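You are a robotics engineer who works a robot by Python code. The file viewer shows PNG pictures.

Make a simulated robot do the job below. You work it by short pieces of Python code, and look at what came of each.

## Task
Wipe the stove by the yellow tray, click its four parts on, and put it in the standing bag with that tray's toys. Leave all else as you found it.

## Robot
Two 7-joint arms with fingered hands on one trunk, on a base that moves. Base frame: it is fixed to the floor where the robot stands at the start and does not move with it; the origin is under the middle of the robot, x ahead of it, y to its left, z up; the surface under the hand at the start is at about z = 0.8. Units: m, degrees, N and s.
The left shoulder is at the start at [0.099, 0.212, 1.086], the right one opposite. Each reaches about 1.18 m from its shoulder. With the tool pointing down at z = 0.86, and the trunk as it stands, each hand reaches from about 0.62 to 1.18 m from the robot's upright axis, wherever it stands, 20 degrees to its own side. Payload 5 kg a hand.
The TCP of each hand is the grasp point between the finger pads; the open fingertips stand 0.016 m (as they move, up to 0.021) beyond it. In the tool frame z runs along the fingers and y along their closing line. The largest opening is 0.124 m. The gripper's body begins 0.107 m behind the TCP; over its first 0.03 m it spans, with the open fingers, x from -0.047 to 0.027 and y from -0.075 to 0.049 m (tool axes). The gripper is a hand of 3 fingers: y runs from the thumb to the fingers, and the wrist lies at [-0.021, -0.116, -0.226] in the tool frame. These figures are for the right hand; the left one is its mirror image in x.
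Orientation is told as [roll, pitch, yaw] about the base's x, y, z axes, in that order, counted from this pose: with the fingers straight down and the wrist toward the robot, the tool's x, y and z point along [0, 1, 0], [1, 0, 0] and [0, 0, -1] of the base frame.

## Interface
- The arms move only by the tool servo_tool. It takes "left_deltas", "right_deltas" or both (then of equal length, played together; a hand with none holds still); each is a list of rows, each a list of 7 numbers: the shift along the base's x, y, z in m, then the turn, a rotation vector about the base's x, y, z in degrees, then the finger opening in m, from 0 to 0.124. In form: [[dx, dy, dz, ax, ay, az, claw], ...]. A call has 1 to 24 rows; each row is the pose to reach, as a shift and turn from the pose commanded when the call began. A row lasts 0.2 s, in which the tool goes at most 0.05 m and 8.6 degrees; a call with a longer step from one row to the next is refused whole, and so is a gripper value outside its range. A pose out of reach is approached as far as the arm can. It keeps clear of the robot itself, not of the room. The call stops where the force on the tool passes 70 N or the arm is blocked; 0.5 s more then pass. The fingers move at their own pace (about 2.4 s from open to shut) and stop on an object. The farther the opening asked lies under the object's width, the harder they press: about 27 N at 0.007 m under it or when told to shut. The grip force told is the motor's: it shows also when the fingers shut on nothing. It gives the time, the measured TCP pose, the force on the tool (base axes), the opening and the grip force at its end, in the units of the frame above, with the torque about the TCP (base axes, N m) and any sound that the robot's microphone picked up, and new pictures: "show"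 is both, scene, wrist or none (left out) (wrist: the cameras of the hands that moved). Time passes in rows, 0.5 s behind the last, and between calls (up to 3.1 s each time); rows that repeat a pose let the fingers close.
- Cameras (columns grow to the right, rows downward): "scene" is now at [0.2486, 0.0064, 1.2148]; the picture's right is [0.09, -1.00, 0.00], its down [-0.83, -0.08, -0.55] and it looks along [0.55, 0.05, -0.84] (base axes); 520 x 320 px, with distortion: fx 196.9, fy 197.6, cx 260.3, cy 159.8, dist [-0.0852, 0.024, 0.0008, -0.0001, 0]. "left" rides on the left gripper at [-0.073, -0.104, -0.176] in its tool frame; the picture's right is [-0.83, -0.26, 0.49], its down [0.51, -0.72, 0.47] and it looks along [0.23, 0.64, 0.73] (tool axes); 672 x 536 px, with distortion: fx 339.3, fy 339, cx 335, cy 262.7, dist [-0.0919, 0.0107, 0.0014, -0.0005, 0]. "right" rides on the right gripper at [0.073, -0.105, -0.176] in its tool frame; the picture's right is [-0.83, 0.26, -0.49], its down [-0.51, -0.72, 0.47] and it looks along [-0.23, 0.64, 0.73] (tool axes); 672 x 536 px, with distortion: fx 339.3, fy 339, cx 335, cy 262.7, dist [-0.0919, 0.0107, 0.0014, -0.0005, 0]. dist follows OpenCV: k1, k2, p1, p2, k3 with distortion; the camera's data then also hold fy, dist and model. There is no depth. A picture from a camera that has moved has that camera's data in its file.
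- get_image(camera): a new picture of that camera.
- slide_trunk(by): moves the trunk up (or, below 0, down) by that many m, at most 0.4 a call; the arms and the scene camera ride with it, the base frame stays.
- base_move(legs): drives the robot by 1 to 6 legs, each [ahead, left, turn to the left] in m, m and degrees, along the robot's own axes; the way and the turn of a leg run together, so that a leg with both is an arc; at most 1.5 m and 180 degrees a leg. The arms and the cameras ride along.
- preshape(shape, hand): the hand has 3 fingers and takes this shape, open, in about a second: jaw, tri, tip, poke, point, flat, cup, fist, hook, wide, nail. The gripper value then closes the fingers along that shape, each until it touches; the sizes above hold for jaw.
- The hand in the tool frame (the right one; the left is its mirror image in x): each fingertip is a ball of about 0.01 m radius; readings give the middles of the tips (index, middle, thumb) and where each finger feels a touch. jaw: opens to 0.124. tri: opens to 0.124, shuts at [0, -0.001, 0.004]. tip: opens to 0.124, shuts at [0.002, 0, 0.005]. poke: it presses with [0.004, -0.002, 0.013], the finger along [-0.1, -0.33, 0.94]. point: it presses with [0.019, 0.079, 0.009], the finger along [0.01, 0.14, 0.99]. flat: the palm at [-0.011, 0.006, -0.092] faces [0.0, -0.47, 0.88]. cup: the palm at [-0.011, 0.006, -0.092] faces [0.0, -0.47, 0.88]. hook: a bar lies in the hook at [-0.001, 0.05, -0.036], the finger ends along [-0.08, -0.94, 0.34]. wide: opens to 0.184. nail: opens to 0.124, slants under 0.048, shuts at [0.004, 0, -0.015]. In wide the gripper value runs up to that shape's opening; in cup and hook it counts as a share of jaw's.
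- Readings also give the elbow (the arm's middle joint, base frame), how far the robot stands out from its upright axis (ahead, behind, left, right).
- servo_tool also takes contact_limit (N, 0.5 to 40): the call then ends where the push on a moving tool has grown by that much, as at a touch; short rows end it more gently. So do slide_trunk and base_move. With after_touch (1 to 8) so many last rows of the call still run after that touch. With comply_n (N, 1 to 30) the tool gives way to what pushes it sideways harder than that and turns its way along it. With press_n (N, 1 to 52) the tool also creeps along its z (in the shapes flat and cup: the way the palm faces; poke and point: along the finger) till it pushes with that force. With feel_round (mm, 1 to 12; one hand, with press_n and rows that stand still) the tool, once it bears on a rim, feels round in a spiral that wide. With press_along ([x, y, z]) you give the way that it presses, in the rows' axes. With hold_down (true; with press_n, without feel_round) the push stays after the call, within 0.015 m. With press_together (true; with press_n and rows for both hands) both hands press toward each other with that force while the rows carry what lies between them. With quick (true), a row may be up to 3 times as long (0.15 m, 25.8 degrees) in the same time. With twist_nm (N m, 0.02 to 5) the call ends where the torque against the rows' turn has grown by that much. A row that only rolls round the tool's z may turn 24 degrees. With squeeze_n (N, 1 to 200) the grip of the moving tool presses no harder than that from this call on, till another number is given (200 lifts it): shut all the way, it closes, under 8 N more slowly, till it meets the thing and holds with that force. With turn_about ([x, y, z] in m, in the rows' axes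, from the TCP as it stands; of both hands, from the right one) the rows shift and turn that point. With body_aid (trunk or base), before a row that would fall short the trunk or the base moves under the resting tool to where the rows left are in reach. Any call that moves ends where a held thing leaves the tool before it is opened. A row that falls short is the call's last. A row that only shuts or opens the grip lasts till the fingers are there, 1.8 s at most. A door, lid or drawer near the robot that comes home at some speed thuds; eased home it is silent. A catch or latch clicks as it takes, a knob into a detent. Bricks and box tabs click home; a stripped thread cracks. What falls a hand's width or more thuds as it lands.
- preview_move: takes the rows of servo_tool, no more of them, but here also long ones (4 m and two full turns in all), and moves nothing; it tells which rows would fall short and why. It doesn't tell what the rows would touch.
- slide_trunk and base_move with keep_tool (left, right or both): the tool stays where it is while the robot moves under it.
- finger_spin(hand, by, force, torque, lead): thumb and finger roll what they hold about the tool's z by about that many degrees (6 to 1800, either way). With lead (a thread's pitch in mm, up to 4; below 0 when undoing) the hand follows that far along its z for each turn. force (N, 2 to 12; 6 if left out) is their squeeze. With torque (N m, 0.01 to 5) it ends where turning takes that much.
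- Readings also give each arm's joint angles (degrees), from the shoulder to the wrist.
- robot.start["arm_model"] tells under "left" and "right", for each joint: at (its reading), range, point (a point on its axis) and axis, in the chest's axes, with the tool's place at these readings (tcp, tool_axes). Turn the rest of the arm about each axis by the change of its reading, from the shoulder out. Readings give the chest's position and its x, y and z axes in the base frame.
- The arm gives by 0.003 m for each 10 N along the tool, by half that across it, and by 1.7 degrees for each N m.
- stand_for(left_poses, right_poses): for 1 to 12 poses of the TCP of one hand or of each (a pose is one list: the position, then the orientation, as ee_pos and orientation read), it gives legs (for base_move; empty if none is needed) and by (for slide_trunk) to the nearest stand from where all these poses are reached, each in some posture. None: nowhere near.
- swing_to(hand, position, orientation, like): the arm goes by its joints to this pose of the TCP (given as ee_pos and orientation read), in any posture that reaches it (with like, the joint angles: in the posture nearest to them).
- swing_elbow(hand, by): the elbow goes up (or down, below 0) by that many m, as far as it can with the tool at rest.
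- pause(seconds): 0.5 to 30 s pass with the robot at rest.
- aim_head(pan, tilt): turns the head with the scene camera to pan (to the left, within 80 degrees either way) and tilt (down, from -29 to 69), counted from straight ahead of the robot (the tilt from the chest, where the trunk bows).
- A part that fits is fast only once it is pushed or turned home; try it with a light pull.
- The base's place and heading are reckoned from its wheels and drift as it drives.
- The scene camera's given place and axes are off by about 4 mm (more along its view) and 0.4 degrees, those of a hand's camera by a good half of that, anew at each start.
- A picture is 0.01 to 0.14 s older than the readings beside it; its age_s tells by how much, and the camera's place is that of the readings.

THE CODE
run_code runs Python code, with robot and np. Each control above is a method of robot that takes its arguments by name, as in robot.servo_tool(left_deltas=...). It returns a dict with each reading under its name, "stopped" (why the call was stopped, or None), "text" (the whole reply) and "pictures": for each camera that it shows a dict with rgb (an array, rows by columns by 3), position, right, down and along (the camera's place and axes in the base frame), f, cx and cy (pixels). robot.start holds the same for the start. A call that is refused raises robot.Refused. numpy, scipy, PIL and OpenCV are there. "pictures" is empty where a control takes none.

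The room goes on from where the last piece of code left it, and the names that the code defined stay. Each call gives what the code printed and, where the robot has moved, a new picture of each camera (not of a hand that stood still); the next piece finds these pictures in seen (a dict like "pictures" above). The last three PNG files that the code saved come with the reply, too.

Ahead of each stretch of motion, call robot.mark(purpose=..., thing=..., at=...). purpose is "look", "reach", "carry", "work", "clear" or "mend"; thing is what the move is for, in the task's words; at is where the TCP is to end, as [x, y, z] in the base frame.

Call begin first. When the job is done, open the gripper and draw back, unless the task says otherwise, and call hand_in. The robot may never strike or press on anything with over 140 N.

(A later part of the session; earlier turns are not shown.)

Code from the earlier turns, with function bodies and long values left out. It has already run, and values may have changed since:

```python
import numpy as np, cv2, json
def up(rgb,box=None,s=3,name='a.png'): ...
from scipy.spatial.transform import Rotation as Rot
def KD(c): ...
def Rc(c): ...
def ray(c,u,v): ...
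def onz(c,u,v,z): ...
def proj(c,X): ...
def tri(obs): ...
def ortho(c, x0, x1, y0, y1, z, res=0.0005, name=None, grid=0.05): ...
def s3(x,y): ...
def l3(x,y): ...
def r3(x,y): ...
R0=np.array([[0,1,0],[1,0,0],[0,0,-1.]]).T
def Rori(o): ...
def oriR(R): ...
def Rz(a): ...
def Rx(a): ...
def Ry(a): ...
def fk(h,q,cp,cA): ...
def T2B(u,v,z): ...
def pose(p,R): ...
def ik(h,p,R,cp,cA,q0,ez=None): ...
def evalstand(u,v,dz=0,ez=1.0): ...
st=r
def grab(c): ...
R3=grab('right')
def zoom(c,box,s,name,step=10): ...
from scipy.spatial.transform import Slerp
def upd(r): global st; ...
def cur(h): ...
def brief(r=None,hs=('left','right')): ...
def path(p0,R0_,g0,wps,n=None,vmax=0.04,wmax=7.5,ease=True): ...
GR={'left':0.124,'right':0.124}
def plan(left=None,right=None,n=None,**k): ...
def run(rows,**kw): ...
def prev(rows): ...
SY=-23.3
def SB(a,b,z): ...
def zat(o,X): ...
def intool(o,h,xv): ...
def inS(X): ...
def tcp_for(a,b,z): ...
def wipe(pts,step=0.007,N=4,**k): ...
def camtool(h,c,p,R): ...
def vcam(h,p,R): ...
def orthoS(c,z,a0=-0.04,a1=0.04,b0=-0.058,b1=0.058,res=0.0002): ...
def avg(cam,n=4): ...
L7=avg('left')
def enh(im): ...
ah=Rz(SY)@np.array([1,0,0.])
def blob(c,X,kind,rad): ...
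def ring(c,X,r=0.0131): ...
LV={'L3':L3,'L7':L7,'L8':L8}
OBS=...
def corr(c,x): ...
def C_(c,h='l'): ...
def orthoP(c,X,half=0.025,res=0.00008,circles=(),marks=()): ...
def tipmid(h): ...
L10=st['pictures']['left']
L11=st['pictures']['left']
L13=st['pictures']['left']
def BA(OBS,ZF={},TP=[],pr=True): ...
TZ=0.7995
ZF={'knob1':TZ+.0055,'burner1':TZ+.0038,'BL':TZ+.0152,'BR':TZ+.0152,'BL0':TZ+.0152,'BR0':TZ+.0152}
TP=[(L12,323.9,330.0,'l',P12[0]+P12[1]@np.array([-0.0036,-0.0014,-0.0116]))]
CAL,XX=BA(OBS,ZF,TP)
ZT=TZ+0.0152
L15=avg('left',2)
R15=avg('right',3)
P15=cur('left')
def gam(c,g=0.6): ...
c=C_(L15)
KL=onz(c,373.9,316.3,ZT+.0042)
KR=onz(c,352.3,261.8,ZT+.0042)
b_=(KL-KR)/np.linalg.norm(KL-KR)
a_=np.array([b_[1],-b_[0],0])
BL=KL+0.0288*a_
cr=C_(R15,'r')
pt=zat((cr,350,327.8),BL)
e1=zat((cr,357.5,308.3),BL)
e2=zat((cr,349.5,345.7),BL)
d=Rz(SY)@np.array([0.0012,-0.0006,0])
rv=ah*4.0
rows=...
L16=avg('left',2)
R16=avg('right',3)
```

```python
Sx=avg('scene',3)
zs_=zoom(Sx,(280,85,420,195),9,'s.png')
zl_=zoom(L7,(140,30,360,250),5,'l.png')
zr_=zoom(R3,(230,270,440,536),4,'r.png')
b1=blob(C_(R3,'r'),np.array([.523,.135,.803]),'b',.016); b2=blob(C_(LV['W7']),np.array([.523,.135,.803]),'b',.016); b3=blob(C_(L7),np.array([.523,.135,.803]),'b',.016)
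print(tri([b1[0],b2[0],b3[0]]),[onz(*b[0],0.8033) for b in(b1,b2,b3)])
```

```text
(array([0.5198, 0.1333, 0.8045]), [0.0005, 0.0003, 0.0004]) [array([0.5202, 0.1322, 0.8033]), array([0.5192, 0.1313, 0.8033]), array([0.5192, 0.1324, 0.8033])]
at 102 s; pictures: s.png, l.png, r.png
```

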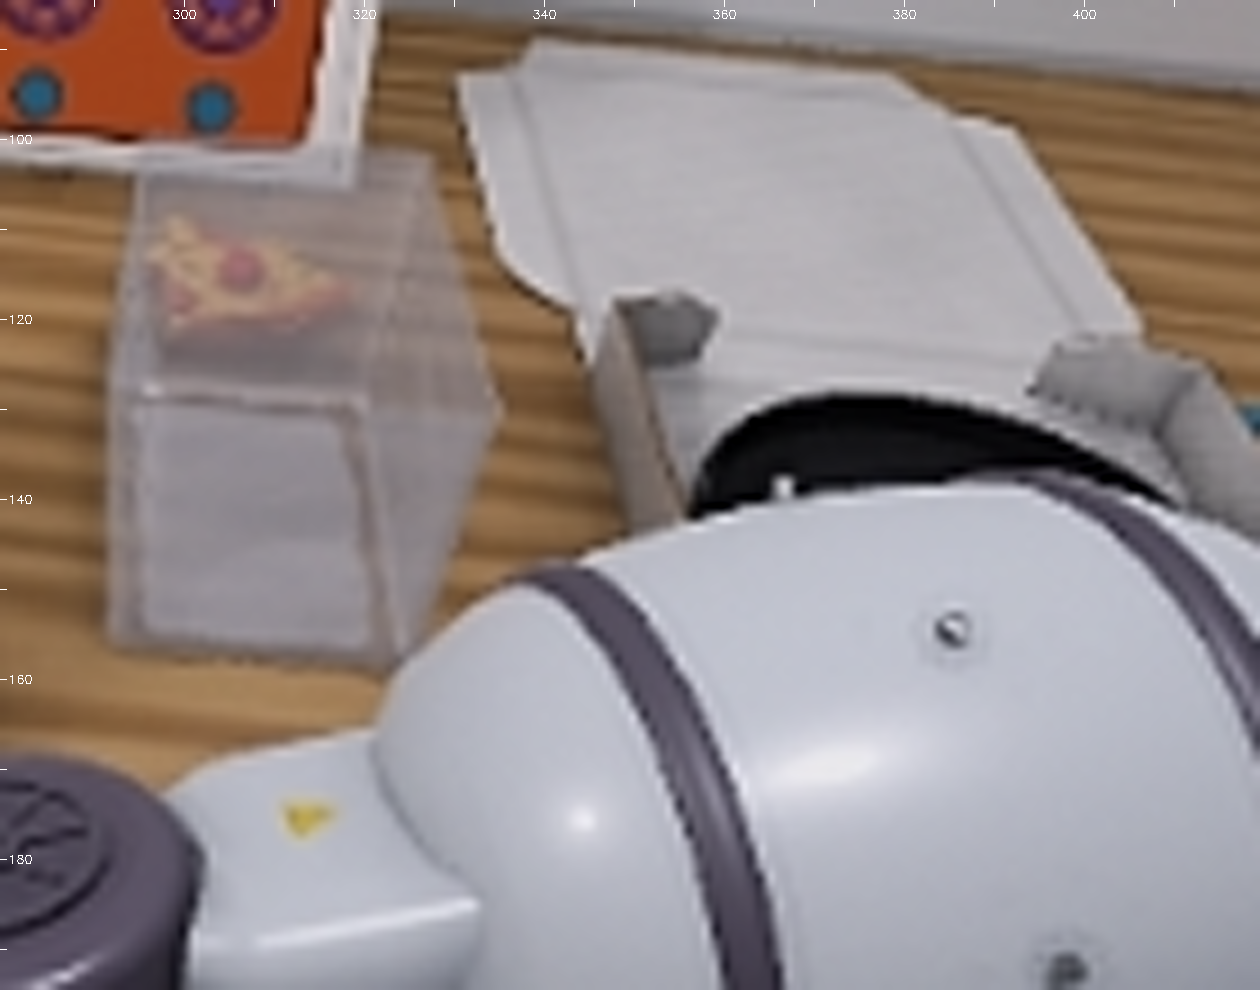

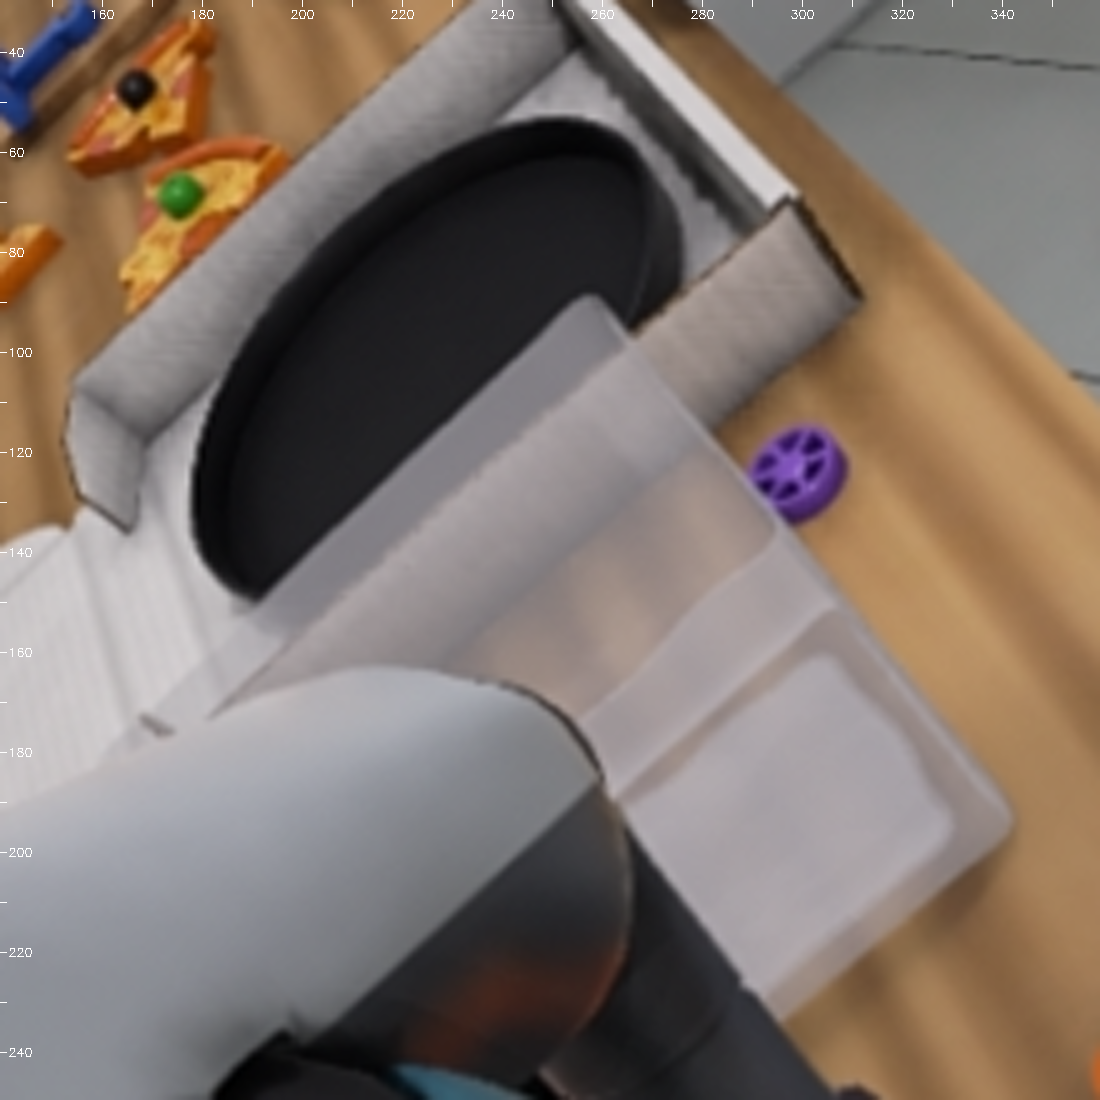

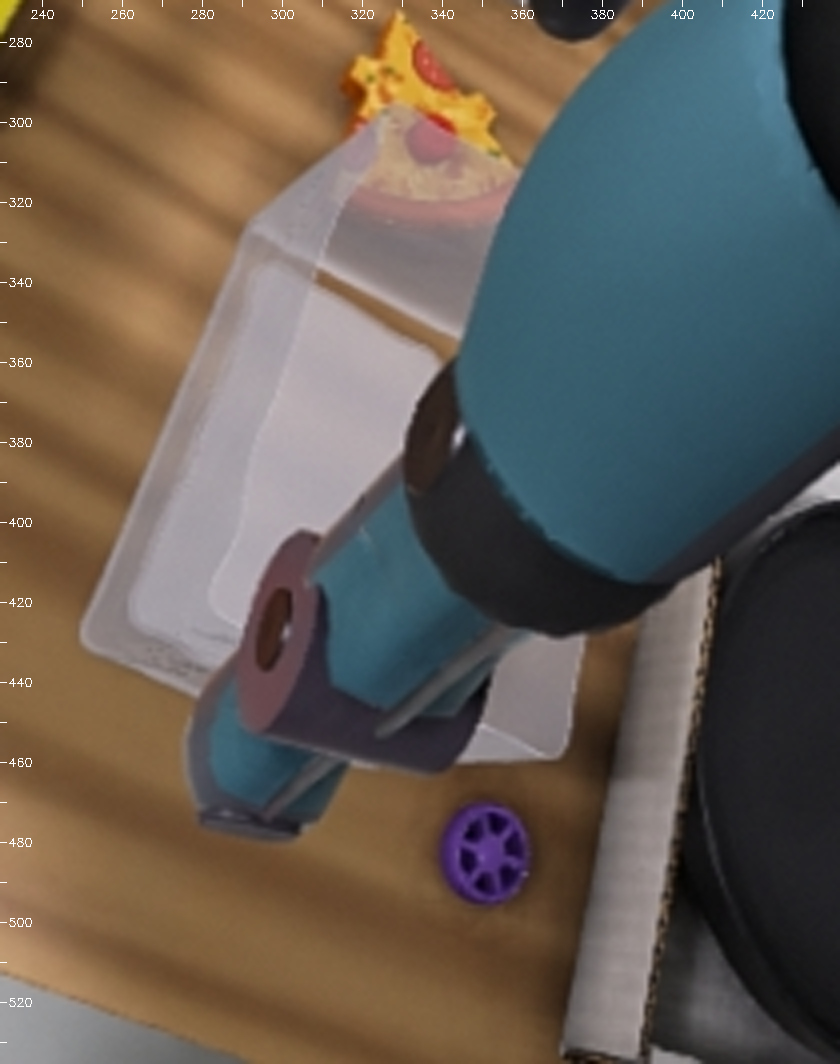

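```python
l7=C_(L7); r3_=C_(R3,'r')
def Z(f,x,y,c): o=f(x,y); return (c,o[1],o[2])
print('bag bot NL',onz(*Z(zl_,1020,820,l7),TZ),onz(*zs_(105,650),TZ),' before',onz(*Z(zr_,75,645,r3_),TZ))
print('bag bot NR',onz(*zs_(395,668),TZ),'FR',onz(*zs_(362,400),TZ),'FL',onz(*zs_(135,385),TZ))
print('bag top NR',tri([Z(zl_,590,287,l7),zs_(503,412)]),'before',onz(*Z(zr_,570,762,r3_),0.911))
print('bag top NL',tri([Z(zl_,778,520,l7),zs_(108,385)]))
print('bag top FL',onz(*zs_(140,140),0.911),'FR',onz(*zs_(432,152),0.911))
print('box NL bot',tri([Z(zl_,866,298,l7),Z(zr_,561,1055,r3_)]),'top',tri([Z(zl_,797,197,l7),Z(zr_,645,1060,r3_)]))
print('box wall',onz(*Z(zr_,640,620,r3_),TZ),onz(*Z(zr_,716,570,r3_),0.84),onz(*zs_(615,300),0.84))
```

```text
bag bot NL [0.5691 0.2683 0.7995] [0.5828 0.272  0.7995]  before [0.574  0.2733 0.7995]
bag bot NR [0.5588 0.175  0.7995] FR [0.7044 0.1309 0.7995] FL [0.7275 0.2197 0.7995]
bag top NR (array([0.5438, 0.1779, 0.9181]), [0.003, 0.003]) before [0.5428 0.1734 0.911 ]
bag top NL (array([0.5712, 0.2874, 0.9243]), [0.0019, 0.0019])
bag top FL [0.7264 0.232  0.911 ] FR [0.7042 0.1286 0.911 ]
box NL bot (array([0.462 , 0.1028, 0.8005]), [0.0004, 0.0004]) top (array([0.4632, 0.1007, 0.8393]), [0.0021, 0.0021])
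box wall [0.5964 0.0607 0.7995] [0.6088 0.0569 0.84  ] [0.7024 0.0334 0.84  ]
at 102 s; pictures: none, as the robot has not moved
```

```python
def spheres(h,shape,g):
    s=1 if h=='right' else -1; y=g/2+0.0105
    if shape=='nail' and g<0.07:
        k=float(np.clip((0.07-g)/0.022,0,1))
    else: k=0
    z=0.004-0.019*k
    S_=[((0.003*k,-y,z),.012,'ttip'),((0,-y-(0.022*k+0.006*(1-k)*(0.124-g)/0.124*2),-0.022-0.006*k),.015,'tIP'),((0,-0.5*y-0.035,-0.062),.017,'tMCP'),((0,-0.056,-0.108),.022,'tbase')]
    def finger(x,xm,n): return [((x,y,z),.0115,n+'tip'),((x,y+0.017*k+0.008*(1-k),-0.017-0.010*k),.013,n+'DIP'),(((x+xm)/2,0.45*y+0.032+0.012*k,-0.046),.014,n+'PIP'),((xm,0.034,-0.095),.015,n+'MCP')]
    S_+=finger(0.008 if shape=='jaw' else 0.003,0.018,'i')
    if shape=='jaw': S_+=finger(-0.016,-0.024,'m')
    else: S_+=[((-0.016,0.039,-0.038),.014,'mPIP'),((-0.014,0.006,-0.042),.013,'mDIP'),((-0.024,0.034,-0.095),.015,'mMCP')]
    S_+=[((-0.01,0.005,-0.122),.036,'palm'),((-0.015,-0.04,-0.155),.04,'palm2'),((-0.02,-0.08,-0.19),.046,'cuff'),((-0.021,-0.116,-0.226),.062,'wrist'),((0.073,-0.105,-0.176),.022,'cam')]
    return [(np.array(c)*[s,1,1],r_,n) for c,r_,n in S_]
def wall(p,q,z0,z1,t=0.001):
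    p,q=np.array(p,float),np.array(q,float); d=q-p
    return (np.r_[(p+q)/2,(z0+z1)/2],np.degrees(np.arctan2(d[1],d[0])),np.array([np.linalg.norm(d)/2,t,(z1-z0)/2]))
def quad(name,pts,z0,z1,t=0.001): return {name+str(i):wall(pts[i],pts[(i+1)%4],z0,z1,t) for i in range(4)}
BAG=[(0.569,0.270),(0.545,0.172),(0.692,0.128),(0.716,0.223)]
TRAY=[(0.733,0.342),(0.897,0.293),(0.972,0.553),(0.808,0.602)]
def world():
    W={'pizzabox':(np.array([0.545,-0.04,0.82]),-17,np.array([0.122,0.112,0.021]))}
    W.update(quad('bag',BAG,TZ,0.914)); W.update(quad('tray',TRAY,TZ,0.821,0.005))
    W['sheet']=wall((0.845,0.08),(0.965,0.49),TZ,0.86,0.004); W['sheet2']=wall((0.865,0.074),(0.985,0.484),0.86,1.06,0.004)
    return W
def clear(h,shape,rows,extra={},top=4):
    W=world(); W.update(extra); p0,Ra=cur(h); out={}; pr=np.r_[np.zeros(6),GR[h]]
    for i,row in enumerate(rows[h+'_deltas']):
        for t in(.33,.66,1):
            w=pr+(np.array(row)-pr)*t; p=p0+w[:3]; R=Rot.from_rotvec(w[3:6],degrees=True).as_matrix()@Ra
            for c,r_,n in spheres(h,shape,w[6]):
                X=p+R@c
                for k,(cc,yaw,hs) in W.items():
                    q=np.abs(Rz(-yaw)@(X-cc))-hs; d=np.linalg.norm(np.maximum(q,0))+min(q.max(),0)-r_
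                    if d<out.get(k,(9,))[0]: out[k]=(round(float(d),4),n,i)
        pr=np.array(row)
    print(h,'clearance',sorted(out.items(),key=lambda kv:kv[1][0])[:top])
robot.mark(purpose="clear", thing="burner", at=[0.62,0.40,0.83])
r=run({'left_deltas':[[0,0,-0.0005,0,0,0,0.036],[0,0,-0.0005,0,0,0,0.036],[0,0,0.004,0,0,0,0.036],[0,0,0.014,0,0,0,0.036]]}); brief(hs=('left',))
robot.mark(purpose="clear", thing="stove", at=[0.585,0.394,0.812])
try:
    upd(robot.preshape(shape='nail',hand='right')); GR['right']=st['right_opening']
except robot.Refused as e: print('refused',e)
brief(hs=('right',)); print(st['right_fingertips'],st['right_shape'])
B2=np.array([0.5197,0.132,0]); Rb2=Rz(-19)@R0
pR,RR=cur('right'); sl=Slerp([0,1],Rot.from_matrix([RR,Rb2]))
K1=np.r_[XX['knob1'][:2],0]; Rk=Rz(-113)@R0
rows=plan(left=[(K1+[0,0,0.835],Rk,0.028)],right=[(pR-RR[:,2]*0.035+[0,0,0.008],RR,0.114),(np.array([0.495,0.34,0.865]),sl(.3).as_matrix(),0.085),(np.array([0.47,0.22,0.885]),sl(.72).as_matrix(),0.055),(B2+[-0.02,0.006,0.86],sl(.95).as_matrix(),0.041),(B2+[0,0,0.825],Rb2,0.041)])
prev(rows); clear('right','nail',rows); clear('left','nail',rows)
```

```text
t 103.8 stopped: None
  left [0.6226, 0.4029, 0.8284] [0.1, 4.0, -113.1] F [-0.2, 0.4, 0.0] T [0.0, 0.02, 0.0] op 0.0364 g 0.0 elb [0.5049, 0.867, 1.196]
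  * right_touch : [[-0.0002, 0.0506, 0.0058], None, [-0.0001, -0.0486, 0.0044]]
  * left joints allow a turn about the tool's z of : [60.0, -40.0]
t 104.7 stopped: None
  right [0.5851, 0.3943, 0.8126] [-65.8, 0.2, 66.9] F [-0.6, 0.7, 0.5] T [0.03, 0.0, 0.03] op 0.1109 g 0.1 elb [0.2931, -0.0635, 1.02]
[[-0.0011, 0.07, 0.0032], [-0.013, -0.0055, -0.0568], [-0.0003, -0.07, 0.0034]] nail
18 rows: right hand would fall short: row 6, 7, 8, 9, 10, 11, 12 (row 6: joint 4 at its end (1 is at the shoulder); short by 0.01 m and 3.0 degrees; another posture of the arm reaches the last pose; with body_aid the robot looks for a place from which the rows are in reach)
left fingertips at the last pose, as now bent (base frame): [[0.65, 0.428, 0.85], [0.678, 0.451, 0.893], [0.673, 0.48, 0.852]]
right fingertips at the last pose, as now bent (base frame): [[0.586, 0.108, 0.822], [0.511, 0.12, 0.882], [0.451, 0.155, 0.823]]
right clearance [('bag0', (-0.0029, 'iPIP', 14)), ('bag1', (-0.0026, 'iPIP', 14)), ('pizzabox', (0.0214, 'mPIP', 17)), ('bag3', (0.0399, 'iDIP', 10))]
left clearance [('bag3', (0.0702, 'iPIP', 0)), ('bag0', (0.0711, 'iPIP', 0)), ('tray3', (0.0793, 'tIP', 17)), ('tray0', (0.0929, 'mPIP', 14))]
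at 105 s; pictures: scene, right, left
```

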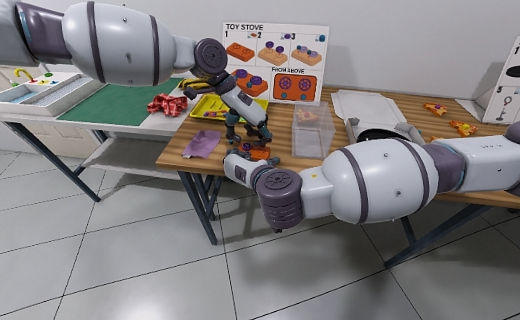

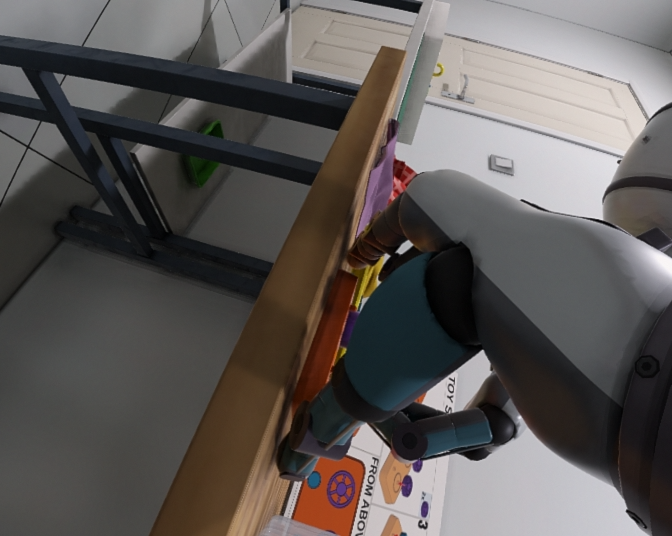

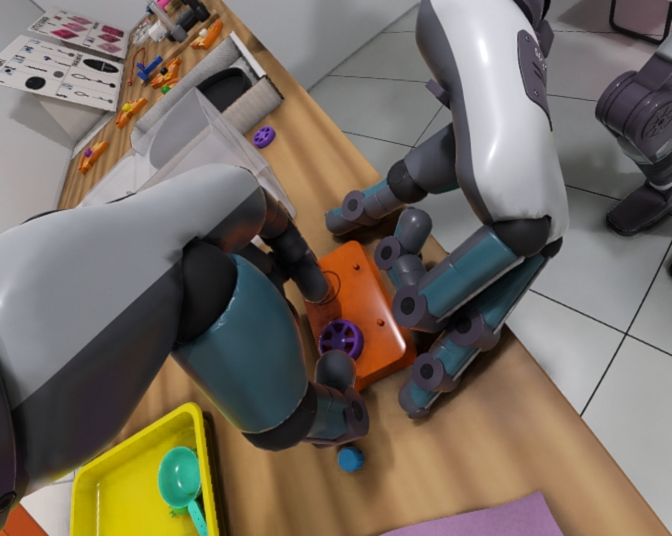

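```python
def handhand(rows,sh):
    best=(9,); N=len(list(rows.values())[0])
    for i in range(N):
        Q={}
        for h in('left','right'):
            p0,Ra=cur(h); w=np.array(rows[h+'_deltas'][i]) if h+'_deltas' in rows else np.r_[np.zeros(6),st[h+'_opening']]
            R=Rot.from_rotvec(w[3:6],degrees=True).as_matrix()@Ra
            Q[h]=[(p0+w[:3]+R@c,r_,n) for c,r_,n in spheres(h,sh[h],w[6])]
        for a,ra,na in Q['left']:
            for b,rb,nb in Q['right']:
                d=np.linalg.norm(a-b)-ra-rb
                if d<best[0]: best=(round(float(d),4),na,nb,i)
    print('hand-hand',best)
NN={'left':'nail','right':'nail'}
pL,RL=cur('left')
rows=plan(left=[(K1+[0,0,0.84],Rk,0.03),(K1+[0,0,0.825],Rk,0.026)],right=[(pR-RR[:,2]*0.035+[0,0,0.012],RR,0.111),(np.array([0.535,0.365,0.905]),sl(.25).as_matrix(),0.085),(np.array([0.535,0.26,0.955]),sl(.62).as_matrix(),0.055),(B2+[0.003,0.005,0.94],Rb2,0.041),(B2+[0,-0.002,0.87],Rb2,0.041),(B2+[0,-0.002,0.822],Rb2,0.041)],vmax=0.035)
prev(rows); clear('right','nail',rows); clear('left','nail',rows); handhand(rows,NN)
```

```text
21 rows: every row is in reach
left fingertips at the last pose, as now bent (base frame): [[0.65, 0.428, 0.84], [0.678, 0.451, 0.883], [0.673, 0.48, 0.842]]
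right fingertips at the last pose, as now bent (base frame): [[0.586, 0.106, 0.819], [0.511, 0.118, 0.879], [0.451, 0.153, 0.82]]
right clearance [('bag1', (0.015, 'iMCP', 20)), ('pizzabox', (0.0181, 'mPIP', 20)), ('bag0', (0.0228, 'iMCP', 20)), ('bag3', (0.0434, 'itip', 10))]
left clearance [('bag3', (0.0707, 'iPIP', 0)), ('bag0', (0.0716, 'iPIP', 0)), ('tray3', (0.0754, 'mPIP', 20)), ('tray0', (0.0891, 'mPIP', 20))]
hand-hand (0.0185, 'iMCP', 'itip', 5)
at 105 s; pictures: scene
```

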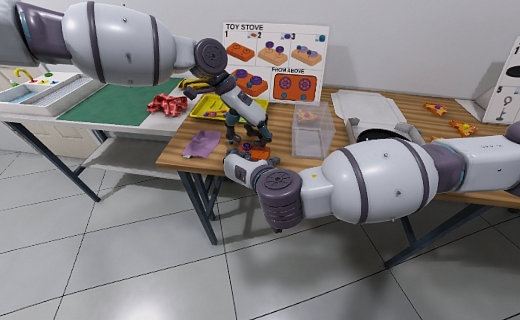

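```python
lr=path(pL,RL,GR['left'],[((pL+K1)/2*[1,1,0]+[0,0,0.84],Rk,0.03),(K1+[0,0,0.828],Rk,0.026)],n=6)
rows['left_deltas']=lr+[lr[-1]]*(len(rows['right_deltas'])-6)
handhand(rows,NN)
robot.mark(purpose="reach", thing="second burner", at=[0.5197,0.131,0.797])
r=run(rows,show='both'); brief(); print(st['right_fingertips'],st['left_fingertips'])
R20=avg('right',2); L20=avg('left',2)
zoom(gam(R20),(250,250,410,430),6,'r.png');
```

```text
hand-hand (0.0309, 'ttip', 'itip', 0)
t 109.4 stopped: None
  left [0.6641, 0.4524, 0.8289] [-0.1, 0.1, -113.2] F [-0.5, -0.6, 0.0] T [0.0, 0.0, 0.01] op 0.0273 g 0.2 elb [0.489, 0.9088, 1.1662]
  right [0.5209, 0.13, 0.8213] [0.1, 0.1, -19.0] F [-0.9, -0.2, -0.6] T [-0.01, 0.0, -0.01] op 0.0415 g 0.1 elb [0.104, -0.1775, 0.9852]
  * left joints allow a turn about the tool's z of : [90.0, -50.0]
  * right joints allow a turn about the tool's z of : [90.0, -240.0]
[[0.0038, 0.0295, -0.0153], [-0.0131, -0.004, -0.0566], [0.0032, -0.0319, -0.0171]] [[-0.0049, 0.0224, -0.0147], [0.0137, -0.0037, -0.0569], [-0.0029, -0.0246, -0.0167]]
at 109 s; pictures: scene, right, left, r.png
```

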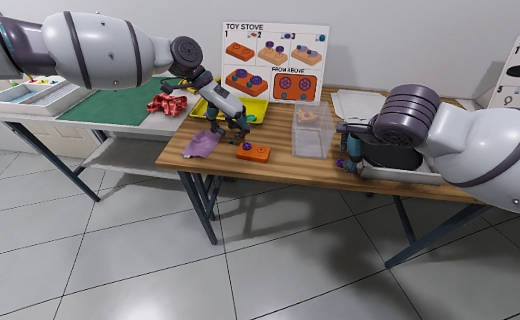

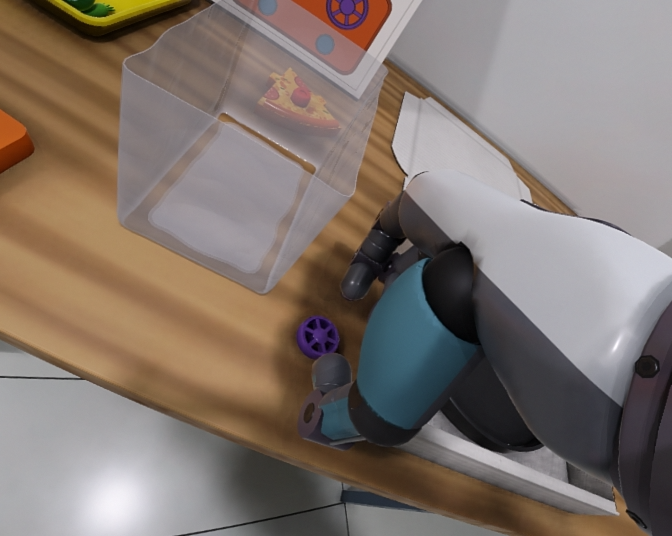

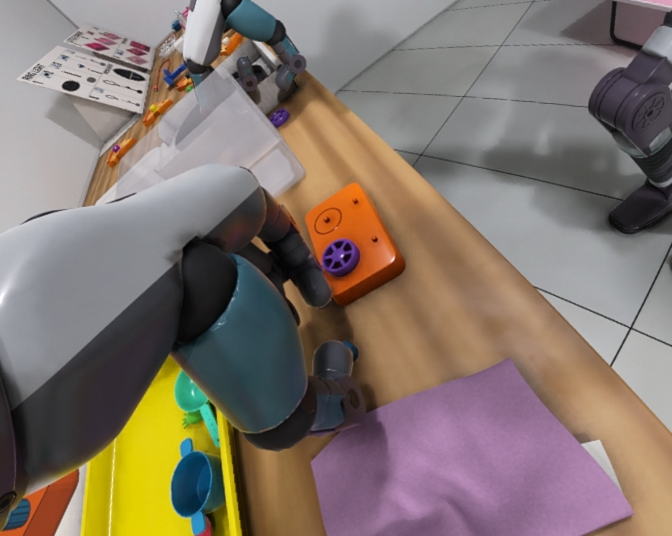

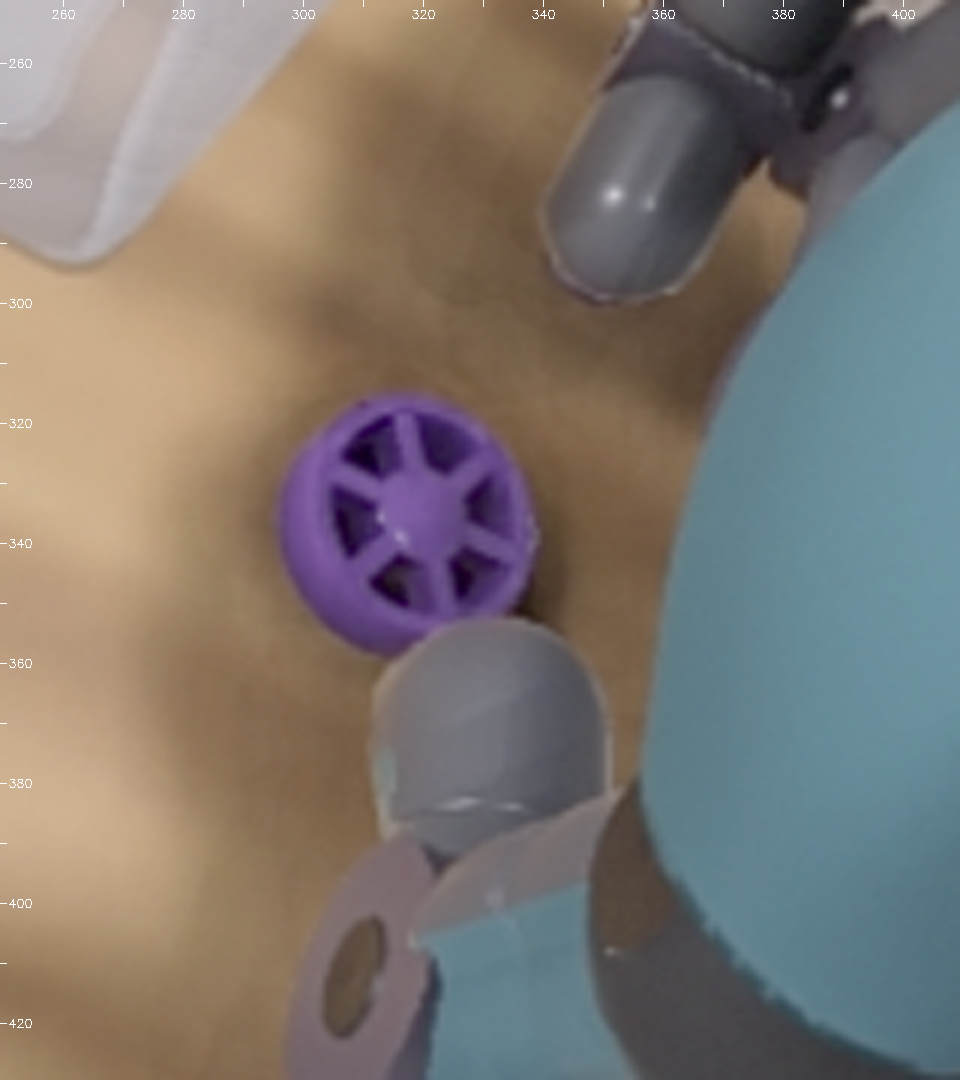

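```python
p,R=cur('right'); ft=np.array(st['right_fingertips']); P20=(p,R)
c=C_(R20,'r'); print(proj(c,[p+R@ft[0],p+R@ft[2]]),proj(R20,[p+R@ft[0],p+R@ft[2]]))
X=onz(c,320.2,335.0,TZ+.0076); print(X,R.T@(X-p)); print(onz(R20,320.2,335.0,TZ+.0076))
```

```text
[[354.7074 284.9753]
 [331.9591 368.7358]] [[356.7526 283.992 ]
 [333.9229 369.6748]]
[0.523  0.1346 0.8071] [0.005  0.0005 0.0142]
[0.5229 0.1356 0.8071]
at 109 s; pictures: none, as the robot has not moved
```

```python
Xt=p+R@np.array([0.0036,-0.0014,-0.0116]); print(proj(c,Xt))
TP2=TP+[(R20,343.1,330.3,'r',Xt)]
for c_,h_ in((R3,'r'),(LV['W7'],'l'),(L7,'l')):
    OBS.setdefault('burner2',[]).append(blob(c_,np.array([.523,.135,.803]),'b',.016)[0]+(h_,))
bb=blob(R20,np.array([.523,.135,.803]),'b',.016); print(bb[0][1:]); OBS['burner2'].append(bb[0]+('r',))
ZF['burner2']=TZ+.0038
CAL,XX=BA(OBS,ZF,TP2,pr=False); print(CAL,XX['burner2'])
c=C_(R20,'r'); print(proj(c,Xt)); X=onz(c,320.2,335.0,TZ+.0076); print(X)
d=X-Xt; d[2]=0; print(d)
rows=[[float(d[0]*t),float(d[1]*t),z,0,0,0,0.041] for t,z in((.6,-0.006),(1,-0.013),(1,-0.018))]
r=run({'right_deltas':rows})
r=run({'right_deltas':[[0,0,-0.003*i,0,0,0,0.041] for i in(1,2,3,4)]},contact_limit=2.5,show='wrist'); brief(hs=('right',))
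zoom(gam(st['pictures']['right']),(250,250,410,430),6,'r.png');
```

```text
[[340.3936 325.6869]]
(317.28778745689766, 336.91663695954645)
{'l': array([ 0.0039, -0.0032,  0.0017, -0.0056, -0.0067,  0.0011]), 'r': array([ 0.0002, -0.0012, -0.0027, -0.0002, -0.0013, -0.0018])} [0.5219 0.1356 0.8035]
[[342.1639 326.6664]]
[0.5234 0.1357 0.8071]
[0.0027 0.0019 0.    ]
t 112.0 stopped: stopped in row 4 (right hand): the force on the tool changed by as much as was asked; the commanded pose now lies on the row's line, as far along as the tool got
  right [0.5232, 0.1316, 0.7948] [0.1, 0.0, -19.0] F [1.2, -0.8, 1.0] T [-0.01, -0.03, 0.03] op 0.0414 g 0.0 elb [0.1049, -0.1705, 0.97]
  * right_touch : [[0.0074, 0.0257, -0.0037], None, None]
  * right joints allow a turn about the tool's z of : [100.0, -240.0]
  * stopped in row 4 (right hand) : the force on the tool changed by as much as was asked; the commanded pose now lies on the row's line, as far along as the tool got
at 112 s; pictures: scene, right, r.png
```

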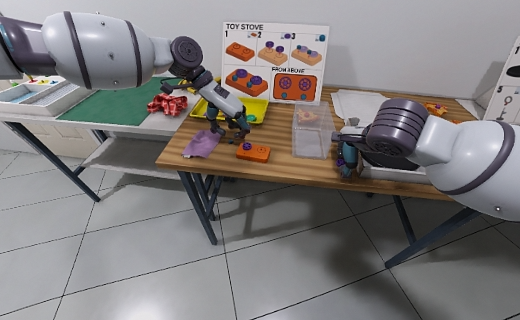

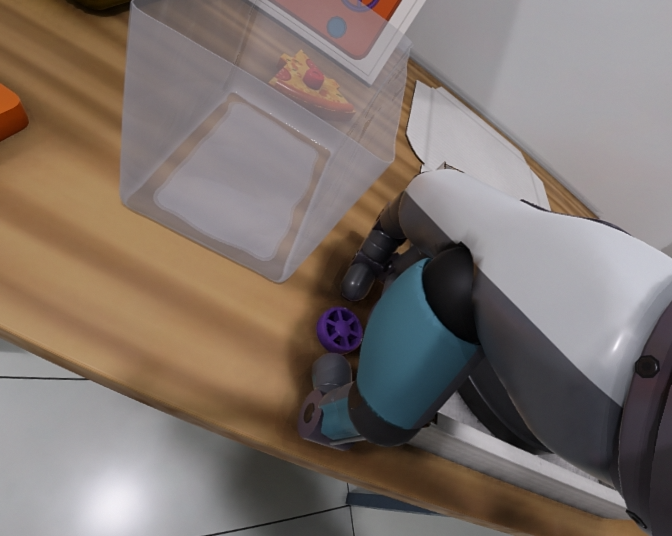

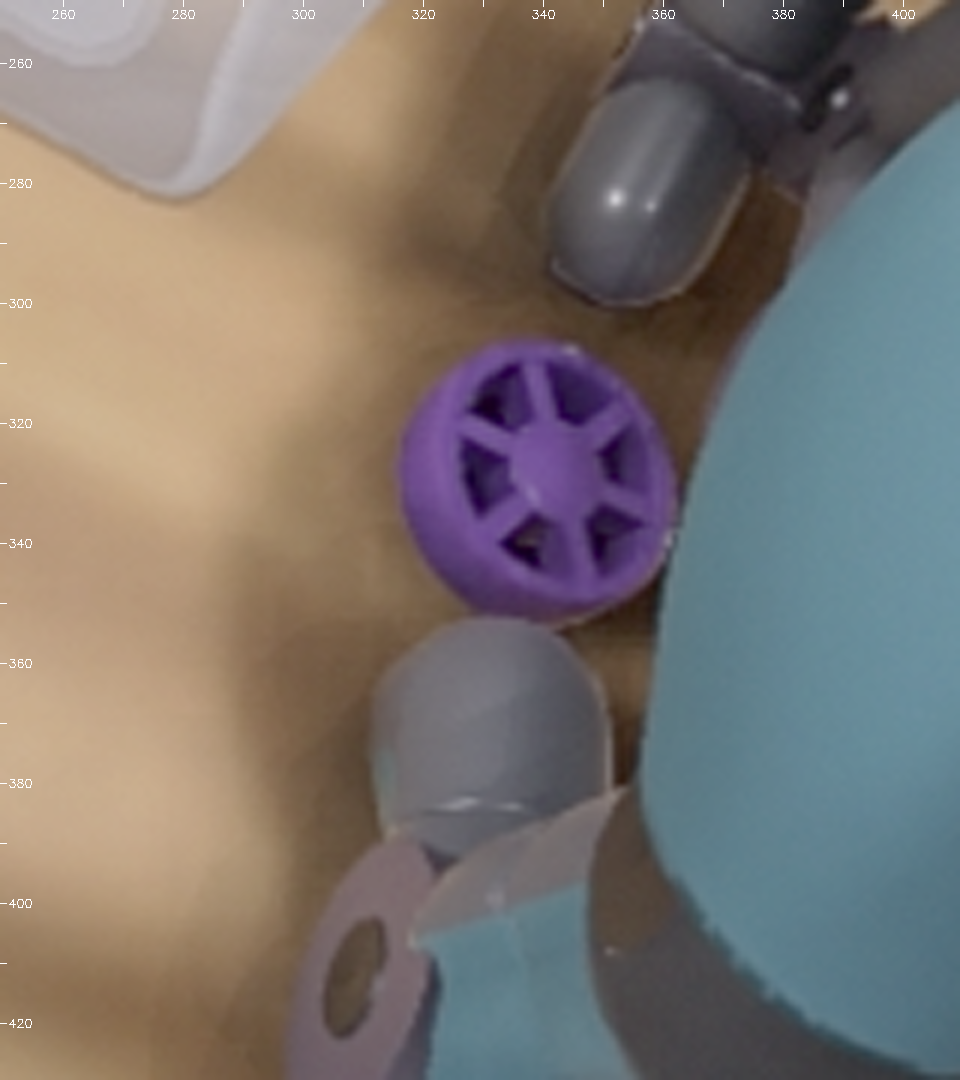

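```python
robot.mark(purpose="work", thing="second burner", at=[0.523,0.132,0.795])
r=run({'right_deltas':[[0,0,0,0,0,0,0.0]]*3},press_n=2,squeeze_n=6,show='wrist'); brief(hs=('right',)); print(st['right_fingertips'])
R21=st['pictures']['right']; P21=cur('right')
a=zoom(gam(R21),(280,270,400,400),6,'a.png')
if st['right_opening']>0.015:
    robot.mark(purpose="carry", thing="second burner", at=[0.523,0.132,0.83])
    r=run({'right_deltas':[[0,0,z,0,0,0,0.0] for z in(0.004,0.011,0.019,0.027,0.034)]},show='wrist'); brief(hs=('right',)); print(st['right_fingertips'])
    R22=st['pictures']['right']; P22=cur('right')
    zoom(gam(R22),(280,270,400,400),6,'r.png');
```

```text
t 114.3 stopped: None
  right [0.5227, 0.1318, 0.7947] [0.1, 0.1, -19.0] F [0.8, -0.2, 2.7] T [0.0, 0.0, 0.04] op 0.0213 g 6.2 elb [0.1044, -0.1737, 0.9705]
  * left_mean force : [0.04, 0.26, 0.08]
  * right_mean force : [-0.18, 0.37, 2.81]
  * right_touch : [[0.0036, 0.0121, -0.012], None, [0.0013, -0.0154, -0.0124]]
  * right joints allow a turn about the tool's z of : [100.0, -240.0]
[[0.0045, 0.0195, -0.0148], [-0.0126, -0.005, -0.0698], [0.0028, -0.0228, -0.017]]
t 115.7 stopped: None
  right [0.5219, 0.1322, 0.8296] [0.1, 0.0, -19.0] F [-0.2, 0.7, 0.0] T [0.02, 0.03, 0.0] op 0.0186 g 3.6 elb [0.1099, -0.1766, 0.9855]
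  * right_touch : [[0.0024, 0.0112, -0.0081], None, [0.001, -0.0161, -0.0066]]
  * right joints allow a turn about the tool's z of : [100.0, -240.0]
[[0.0051, 0.0185, -0.0144], [-0.014, -0.0038, -0.0655], [0.0025, -0.0228, -0.016]]
at 116 s; pictures: scene, right, a.png, r.png
```

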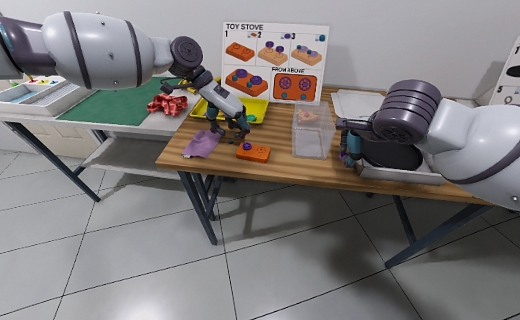

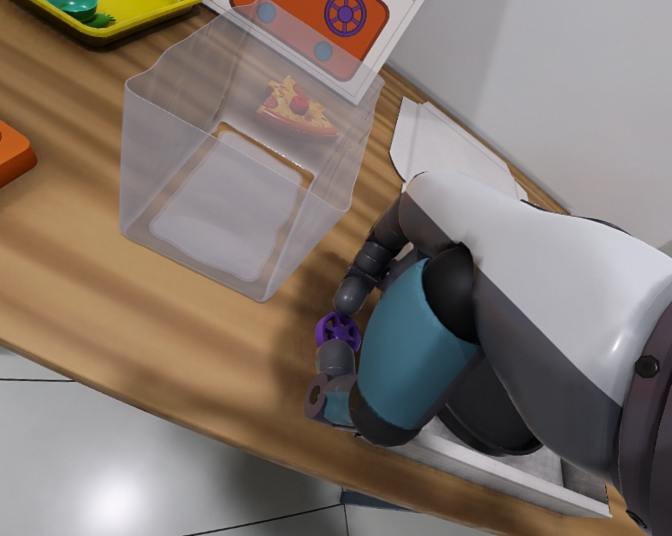

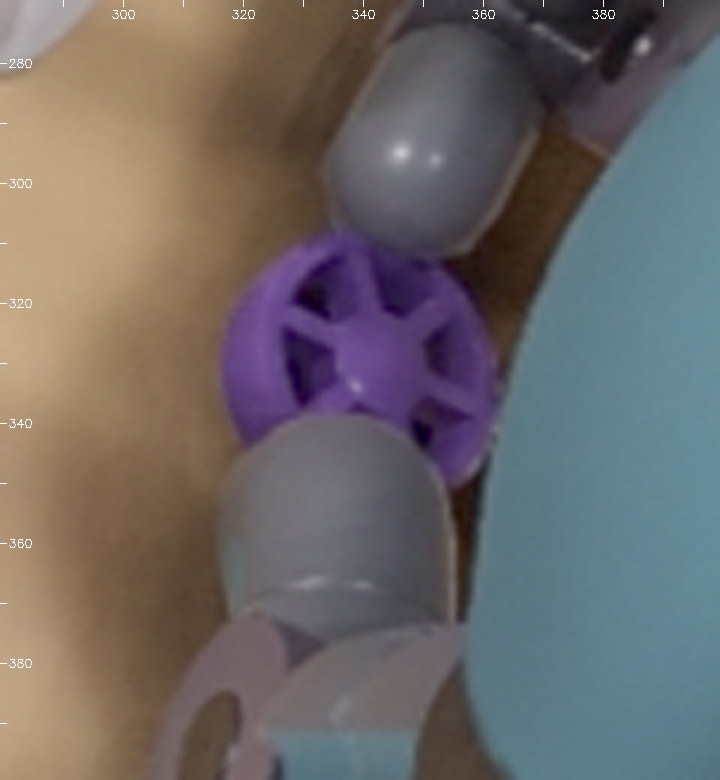

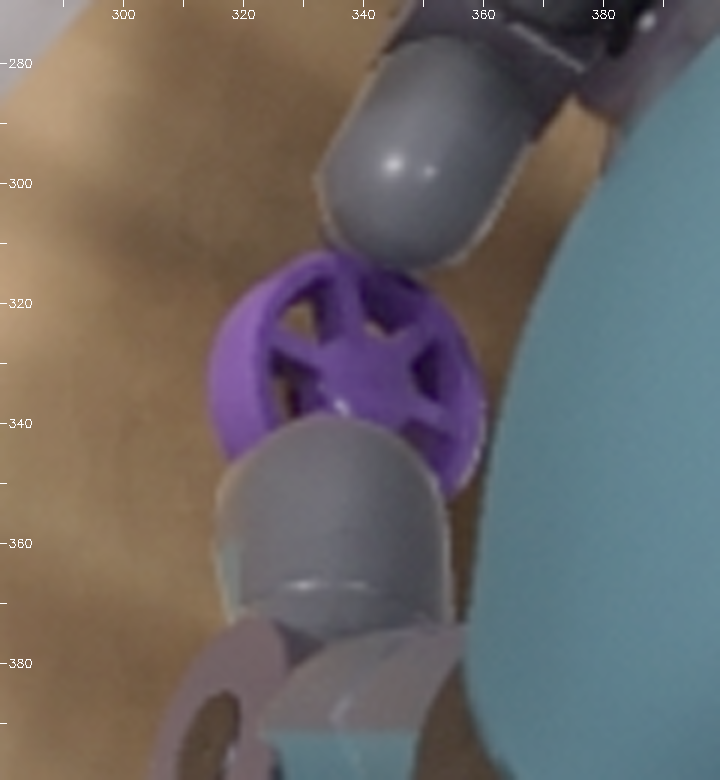

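```python
for n,c in(('L10',L10),('L11',L11),('L13',L13),('L15',L15)):
    b=blob(c,XX['knob1'],'knob',.009); print(n,onz(C_(c),b[0][1],b[0][2],TZ+.0055))
def stovebox(): return {'stove':(np.r_[SB(0,0.0025,0)[:2],TZ+.0076],SY,np.array([.029,.047,.0076])),'burnerL':(SB(.0096,.0255,TZ+.019),SY,np.array([.012,.012,.004]))}
Rk=Rz(-80)@R0
K1=np.array([0.6666,0.4533,0]); tgt=K1-Rk@np.array([-0.0038,-0.0012,0])
pR,RR=cur('right')
clear('left','nail',plan(left=[(tgt+[0,0,0.796],Rk,0.026)]),stovebox())
rows=plan(left=[(tgt+[0,0,0.822],Rz(-88)@R0,0.028),(tgt+[0,0,0.807],Rk,0.028)],right=[(pR+[0.002,0,0.11],RR,0.0)])
prev(rows); clear('left','nail',rows,stovebox()); clear('right','nail',rows)
robot.mark(purpose="reach", thing="knob", at=[float(x) for x in tgt+[0,0,0.796]])
r=run(rows,show='wrist'); brief(); print(st['left_fingertips'])
L23=st['pictures']['left']; R23=st['pictures']['right']
zoom(gam(L23),(270,250,430,430),6,'l.png');
```

```text
L10 [0.6666 0.4544 0.805 ]
L11 [0.6662 0.4528 0.805 ]
L13 [0.6665 0.454  0.805 ]
L15 [0.666  0.4547 0.805 ]
left clearance [('stove', (0.0104, 'itip', 3)), ('burnerL', (0.0162, 'iDIP', 2)), ('tray3', (0.0417, 'mPIP', 6)), ('tray0', (0.0686, 'mPIP', 6))]
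7 rows: every row is in reach
left fingertips at the last pose, as now bent (base frame): [[0.67, 0.429, 0.822], [0.683, 0.458, 0.864], [0.663, 0.475, 0.824]]
right fingertips at the last pose, as now bent (base frame): [[0.543, 0.13, 0.953], [0.516, 0.12, 1.005], [0.503, 0.142, 0.955]]
left clearance [('stove', (0.0159, 'itip', 6)), ('burnerL', (0.0224, 'iDIP', 0)), ('tray3', (0.0453, 'mPIP', 6)), ('tray0', (0.0711, 'mPIP', 6))]
right clearance [('bag1', (0.0156, 'iMCP', 0)), ('bag0', (0.0241, 'iMCP', 0)), ('pizzabox', (0.0273, 'mPIP', 0)), ('bag2', (0.105, 'iPIP', 2))]
t 117.5 stopped: None
  left [0.6704, 0.4518, 0.8073] [-0.1, 0.1, -79.9] F [-0.1, -0.6, -0.1] T [-0.03, 0.03, 0.0] op 0.0275 g 0.0 elb [0.4686, 0.9221, 1.2083]
  right [0.5245, 0.1319, 0.9382] [0.1, 0.1, -19.0] F [-0.2, 0.4, -0.6] T [0.02, 0.01, 0.0] op 0.0186 g 2.9 elb [0.1363, -0.1733, 1.0301]
  * right_touch : [[0.0023, 0.0113, -0.0074], None, [0.0007, -0.0161, -0.0067]]
  * left joints allow a turn about the tool's z of : [120.0, -10.0]
  * right joints allow a turn about the tool's z of : [120.0, -230.0]
[[-0.0049, 0.0224, -0.0147], [0.0137, -0.0037, -0.0569], [-0.0029, -0.0246, -0.0167]]
at 117 s; pictures: scene, right, left, l.png
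```

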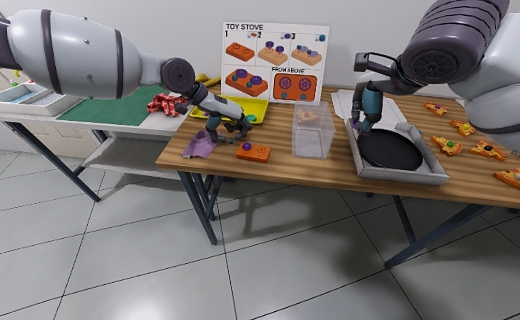

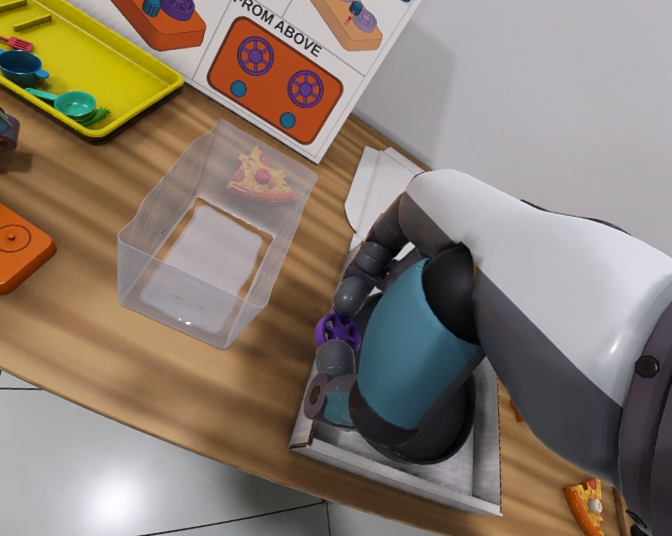

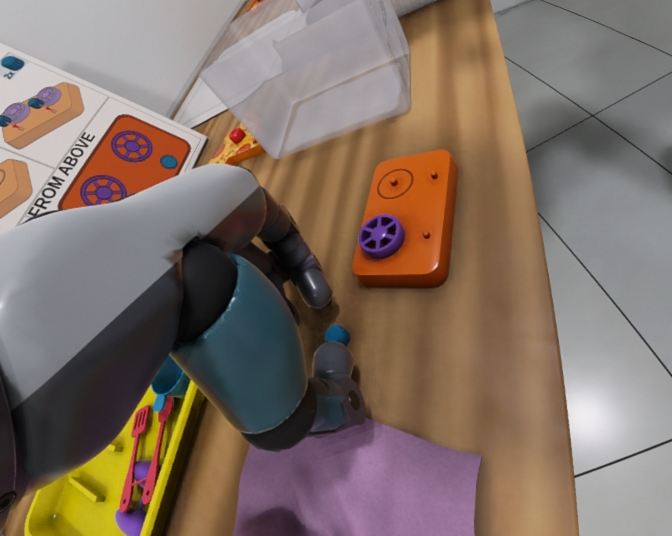

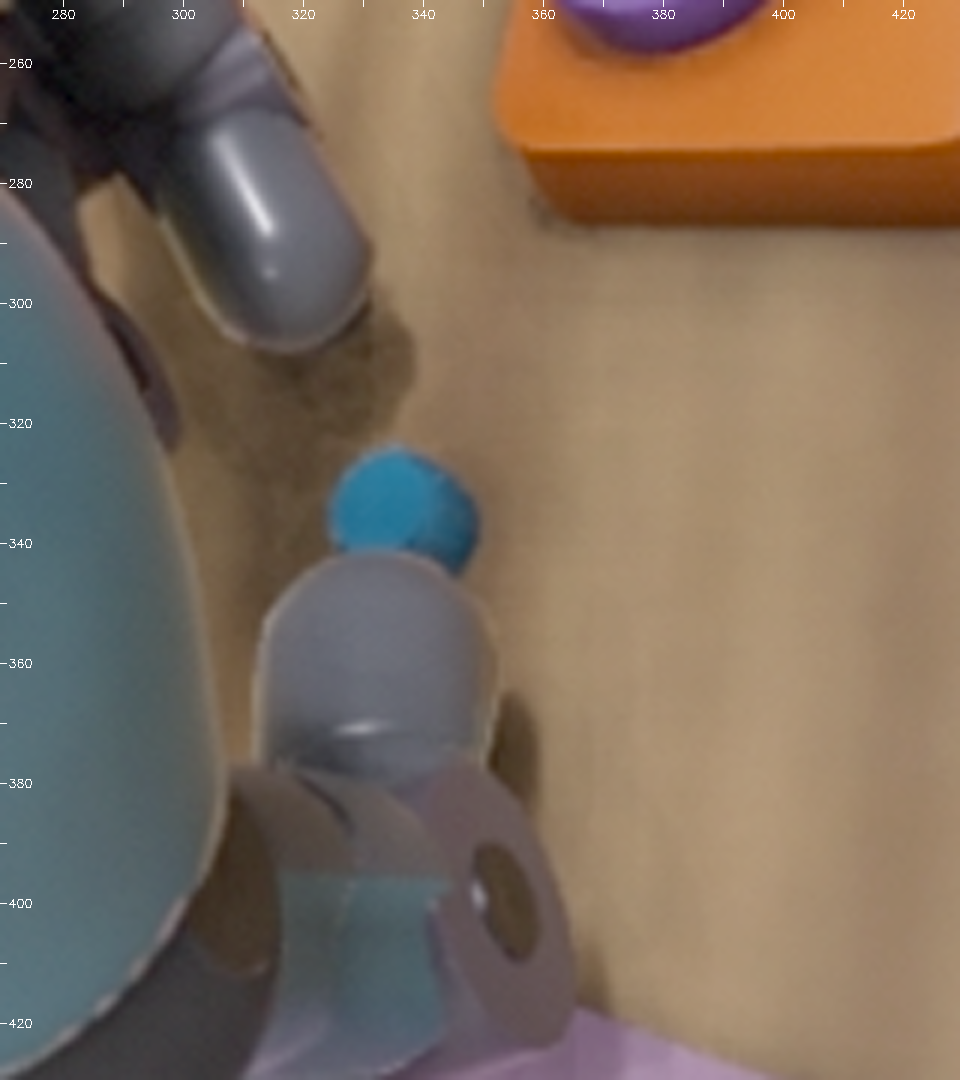

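```python
REF={'left':(np.array([-0.0035,-0.0012,-0.0116]),np.array([323.9,330.0])),'right':(np.array([0.0025,-0.0016,-0.0122]),np.array([342.5,330.2]))}
def local(c,h,P_):
    """calibrated camera, shifted so that the pinch point projects as seen"""
    d=corr(c,CAL[h[0]]); x,uv=REF[h]; X=P_[0]+P_[1]@x; e=proj(d,X)[0]-uv; A=Rc(d); dist=(X-d['position'])@A[:,2]
    d['position']=d['position']+A[:,0]*e[0]*dist/d['f']+A[:,1]*e[1]*dist/d['f']; return d
p,R=cur('left'); c=local(L23,'left',(p,R))
X=onz(c,333.2,333.6,TZ+.011); print(X,R.T@(X-p))
d=X-(p+R@np.array([-0.004,-0.0012,0])); d[2]=0; print(d)
rows=[[float(d[0]),float(d[1]),z,0,0,0,0.028] for z in(-0.002,-0.005,-0.008,-0.011,-0.014,-0.016)]
r=run({'left_deltas':rows},contact_limit=2.5,show='wrist'); brief(hs=('left',))
L24=st['pictures']['left']; P24=cur('left')
zoom(gam(L24),(280,270,400,400),6,'l.png');
```

```text
[0.6652 0.4523 0.8105] [-0.005  -0.0014 -0.0032]
[-0.001  0.     0.   ]
t 119.2 stopped: stopped in row 6 (left hand): the force on the tool changed by as much as was asked; the commanded pose now lies on the row's line, as far along as the tool got
  left [0.6697, 0.4521, 0.7951] [-0.1, 0.0, -80.0] F [-0.7, -0.5, 2.4] T [-0.04, 0.03, 0.0] op 0.0275 g 0.0 elb [0.4738, 0.922, 1.2055]
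  * left_touch : [[-0.0097, 0.0185, -0.005], None, None]
  * right_touch : [[0.0011, 0.011, -0.0076], None, [0.0012, -0.0161, -0.0069]]
  * left joints allow a turn about the tool's z of : [120.0, -10.0]
  * stopped in row 6 (left hand) : the force on the tool changed by as much as was asked; the commanded pose now lies on the row's line, as far along as the tool got
at 119 s; pictures: scene, left, l.png
```

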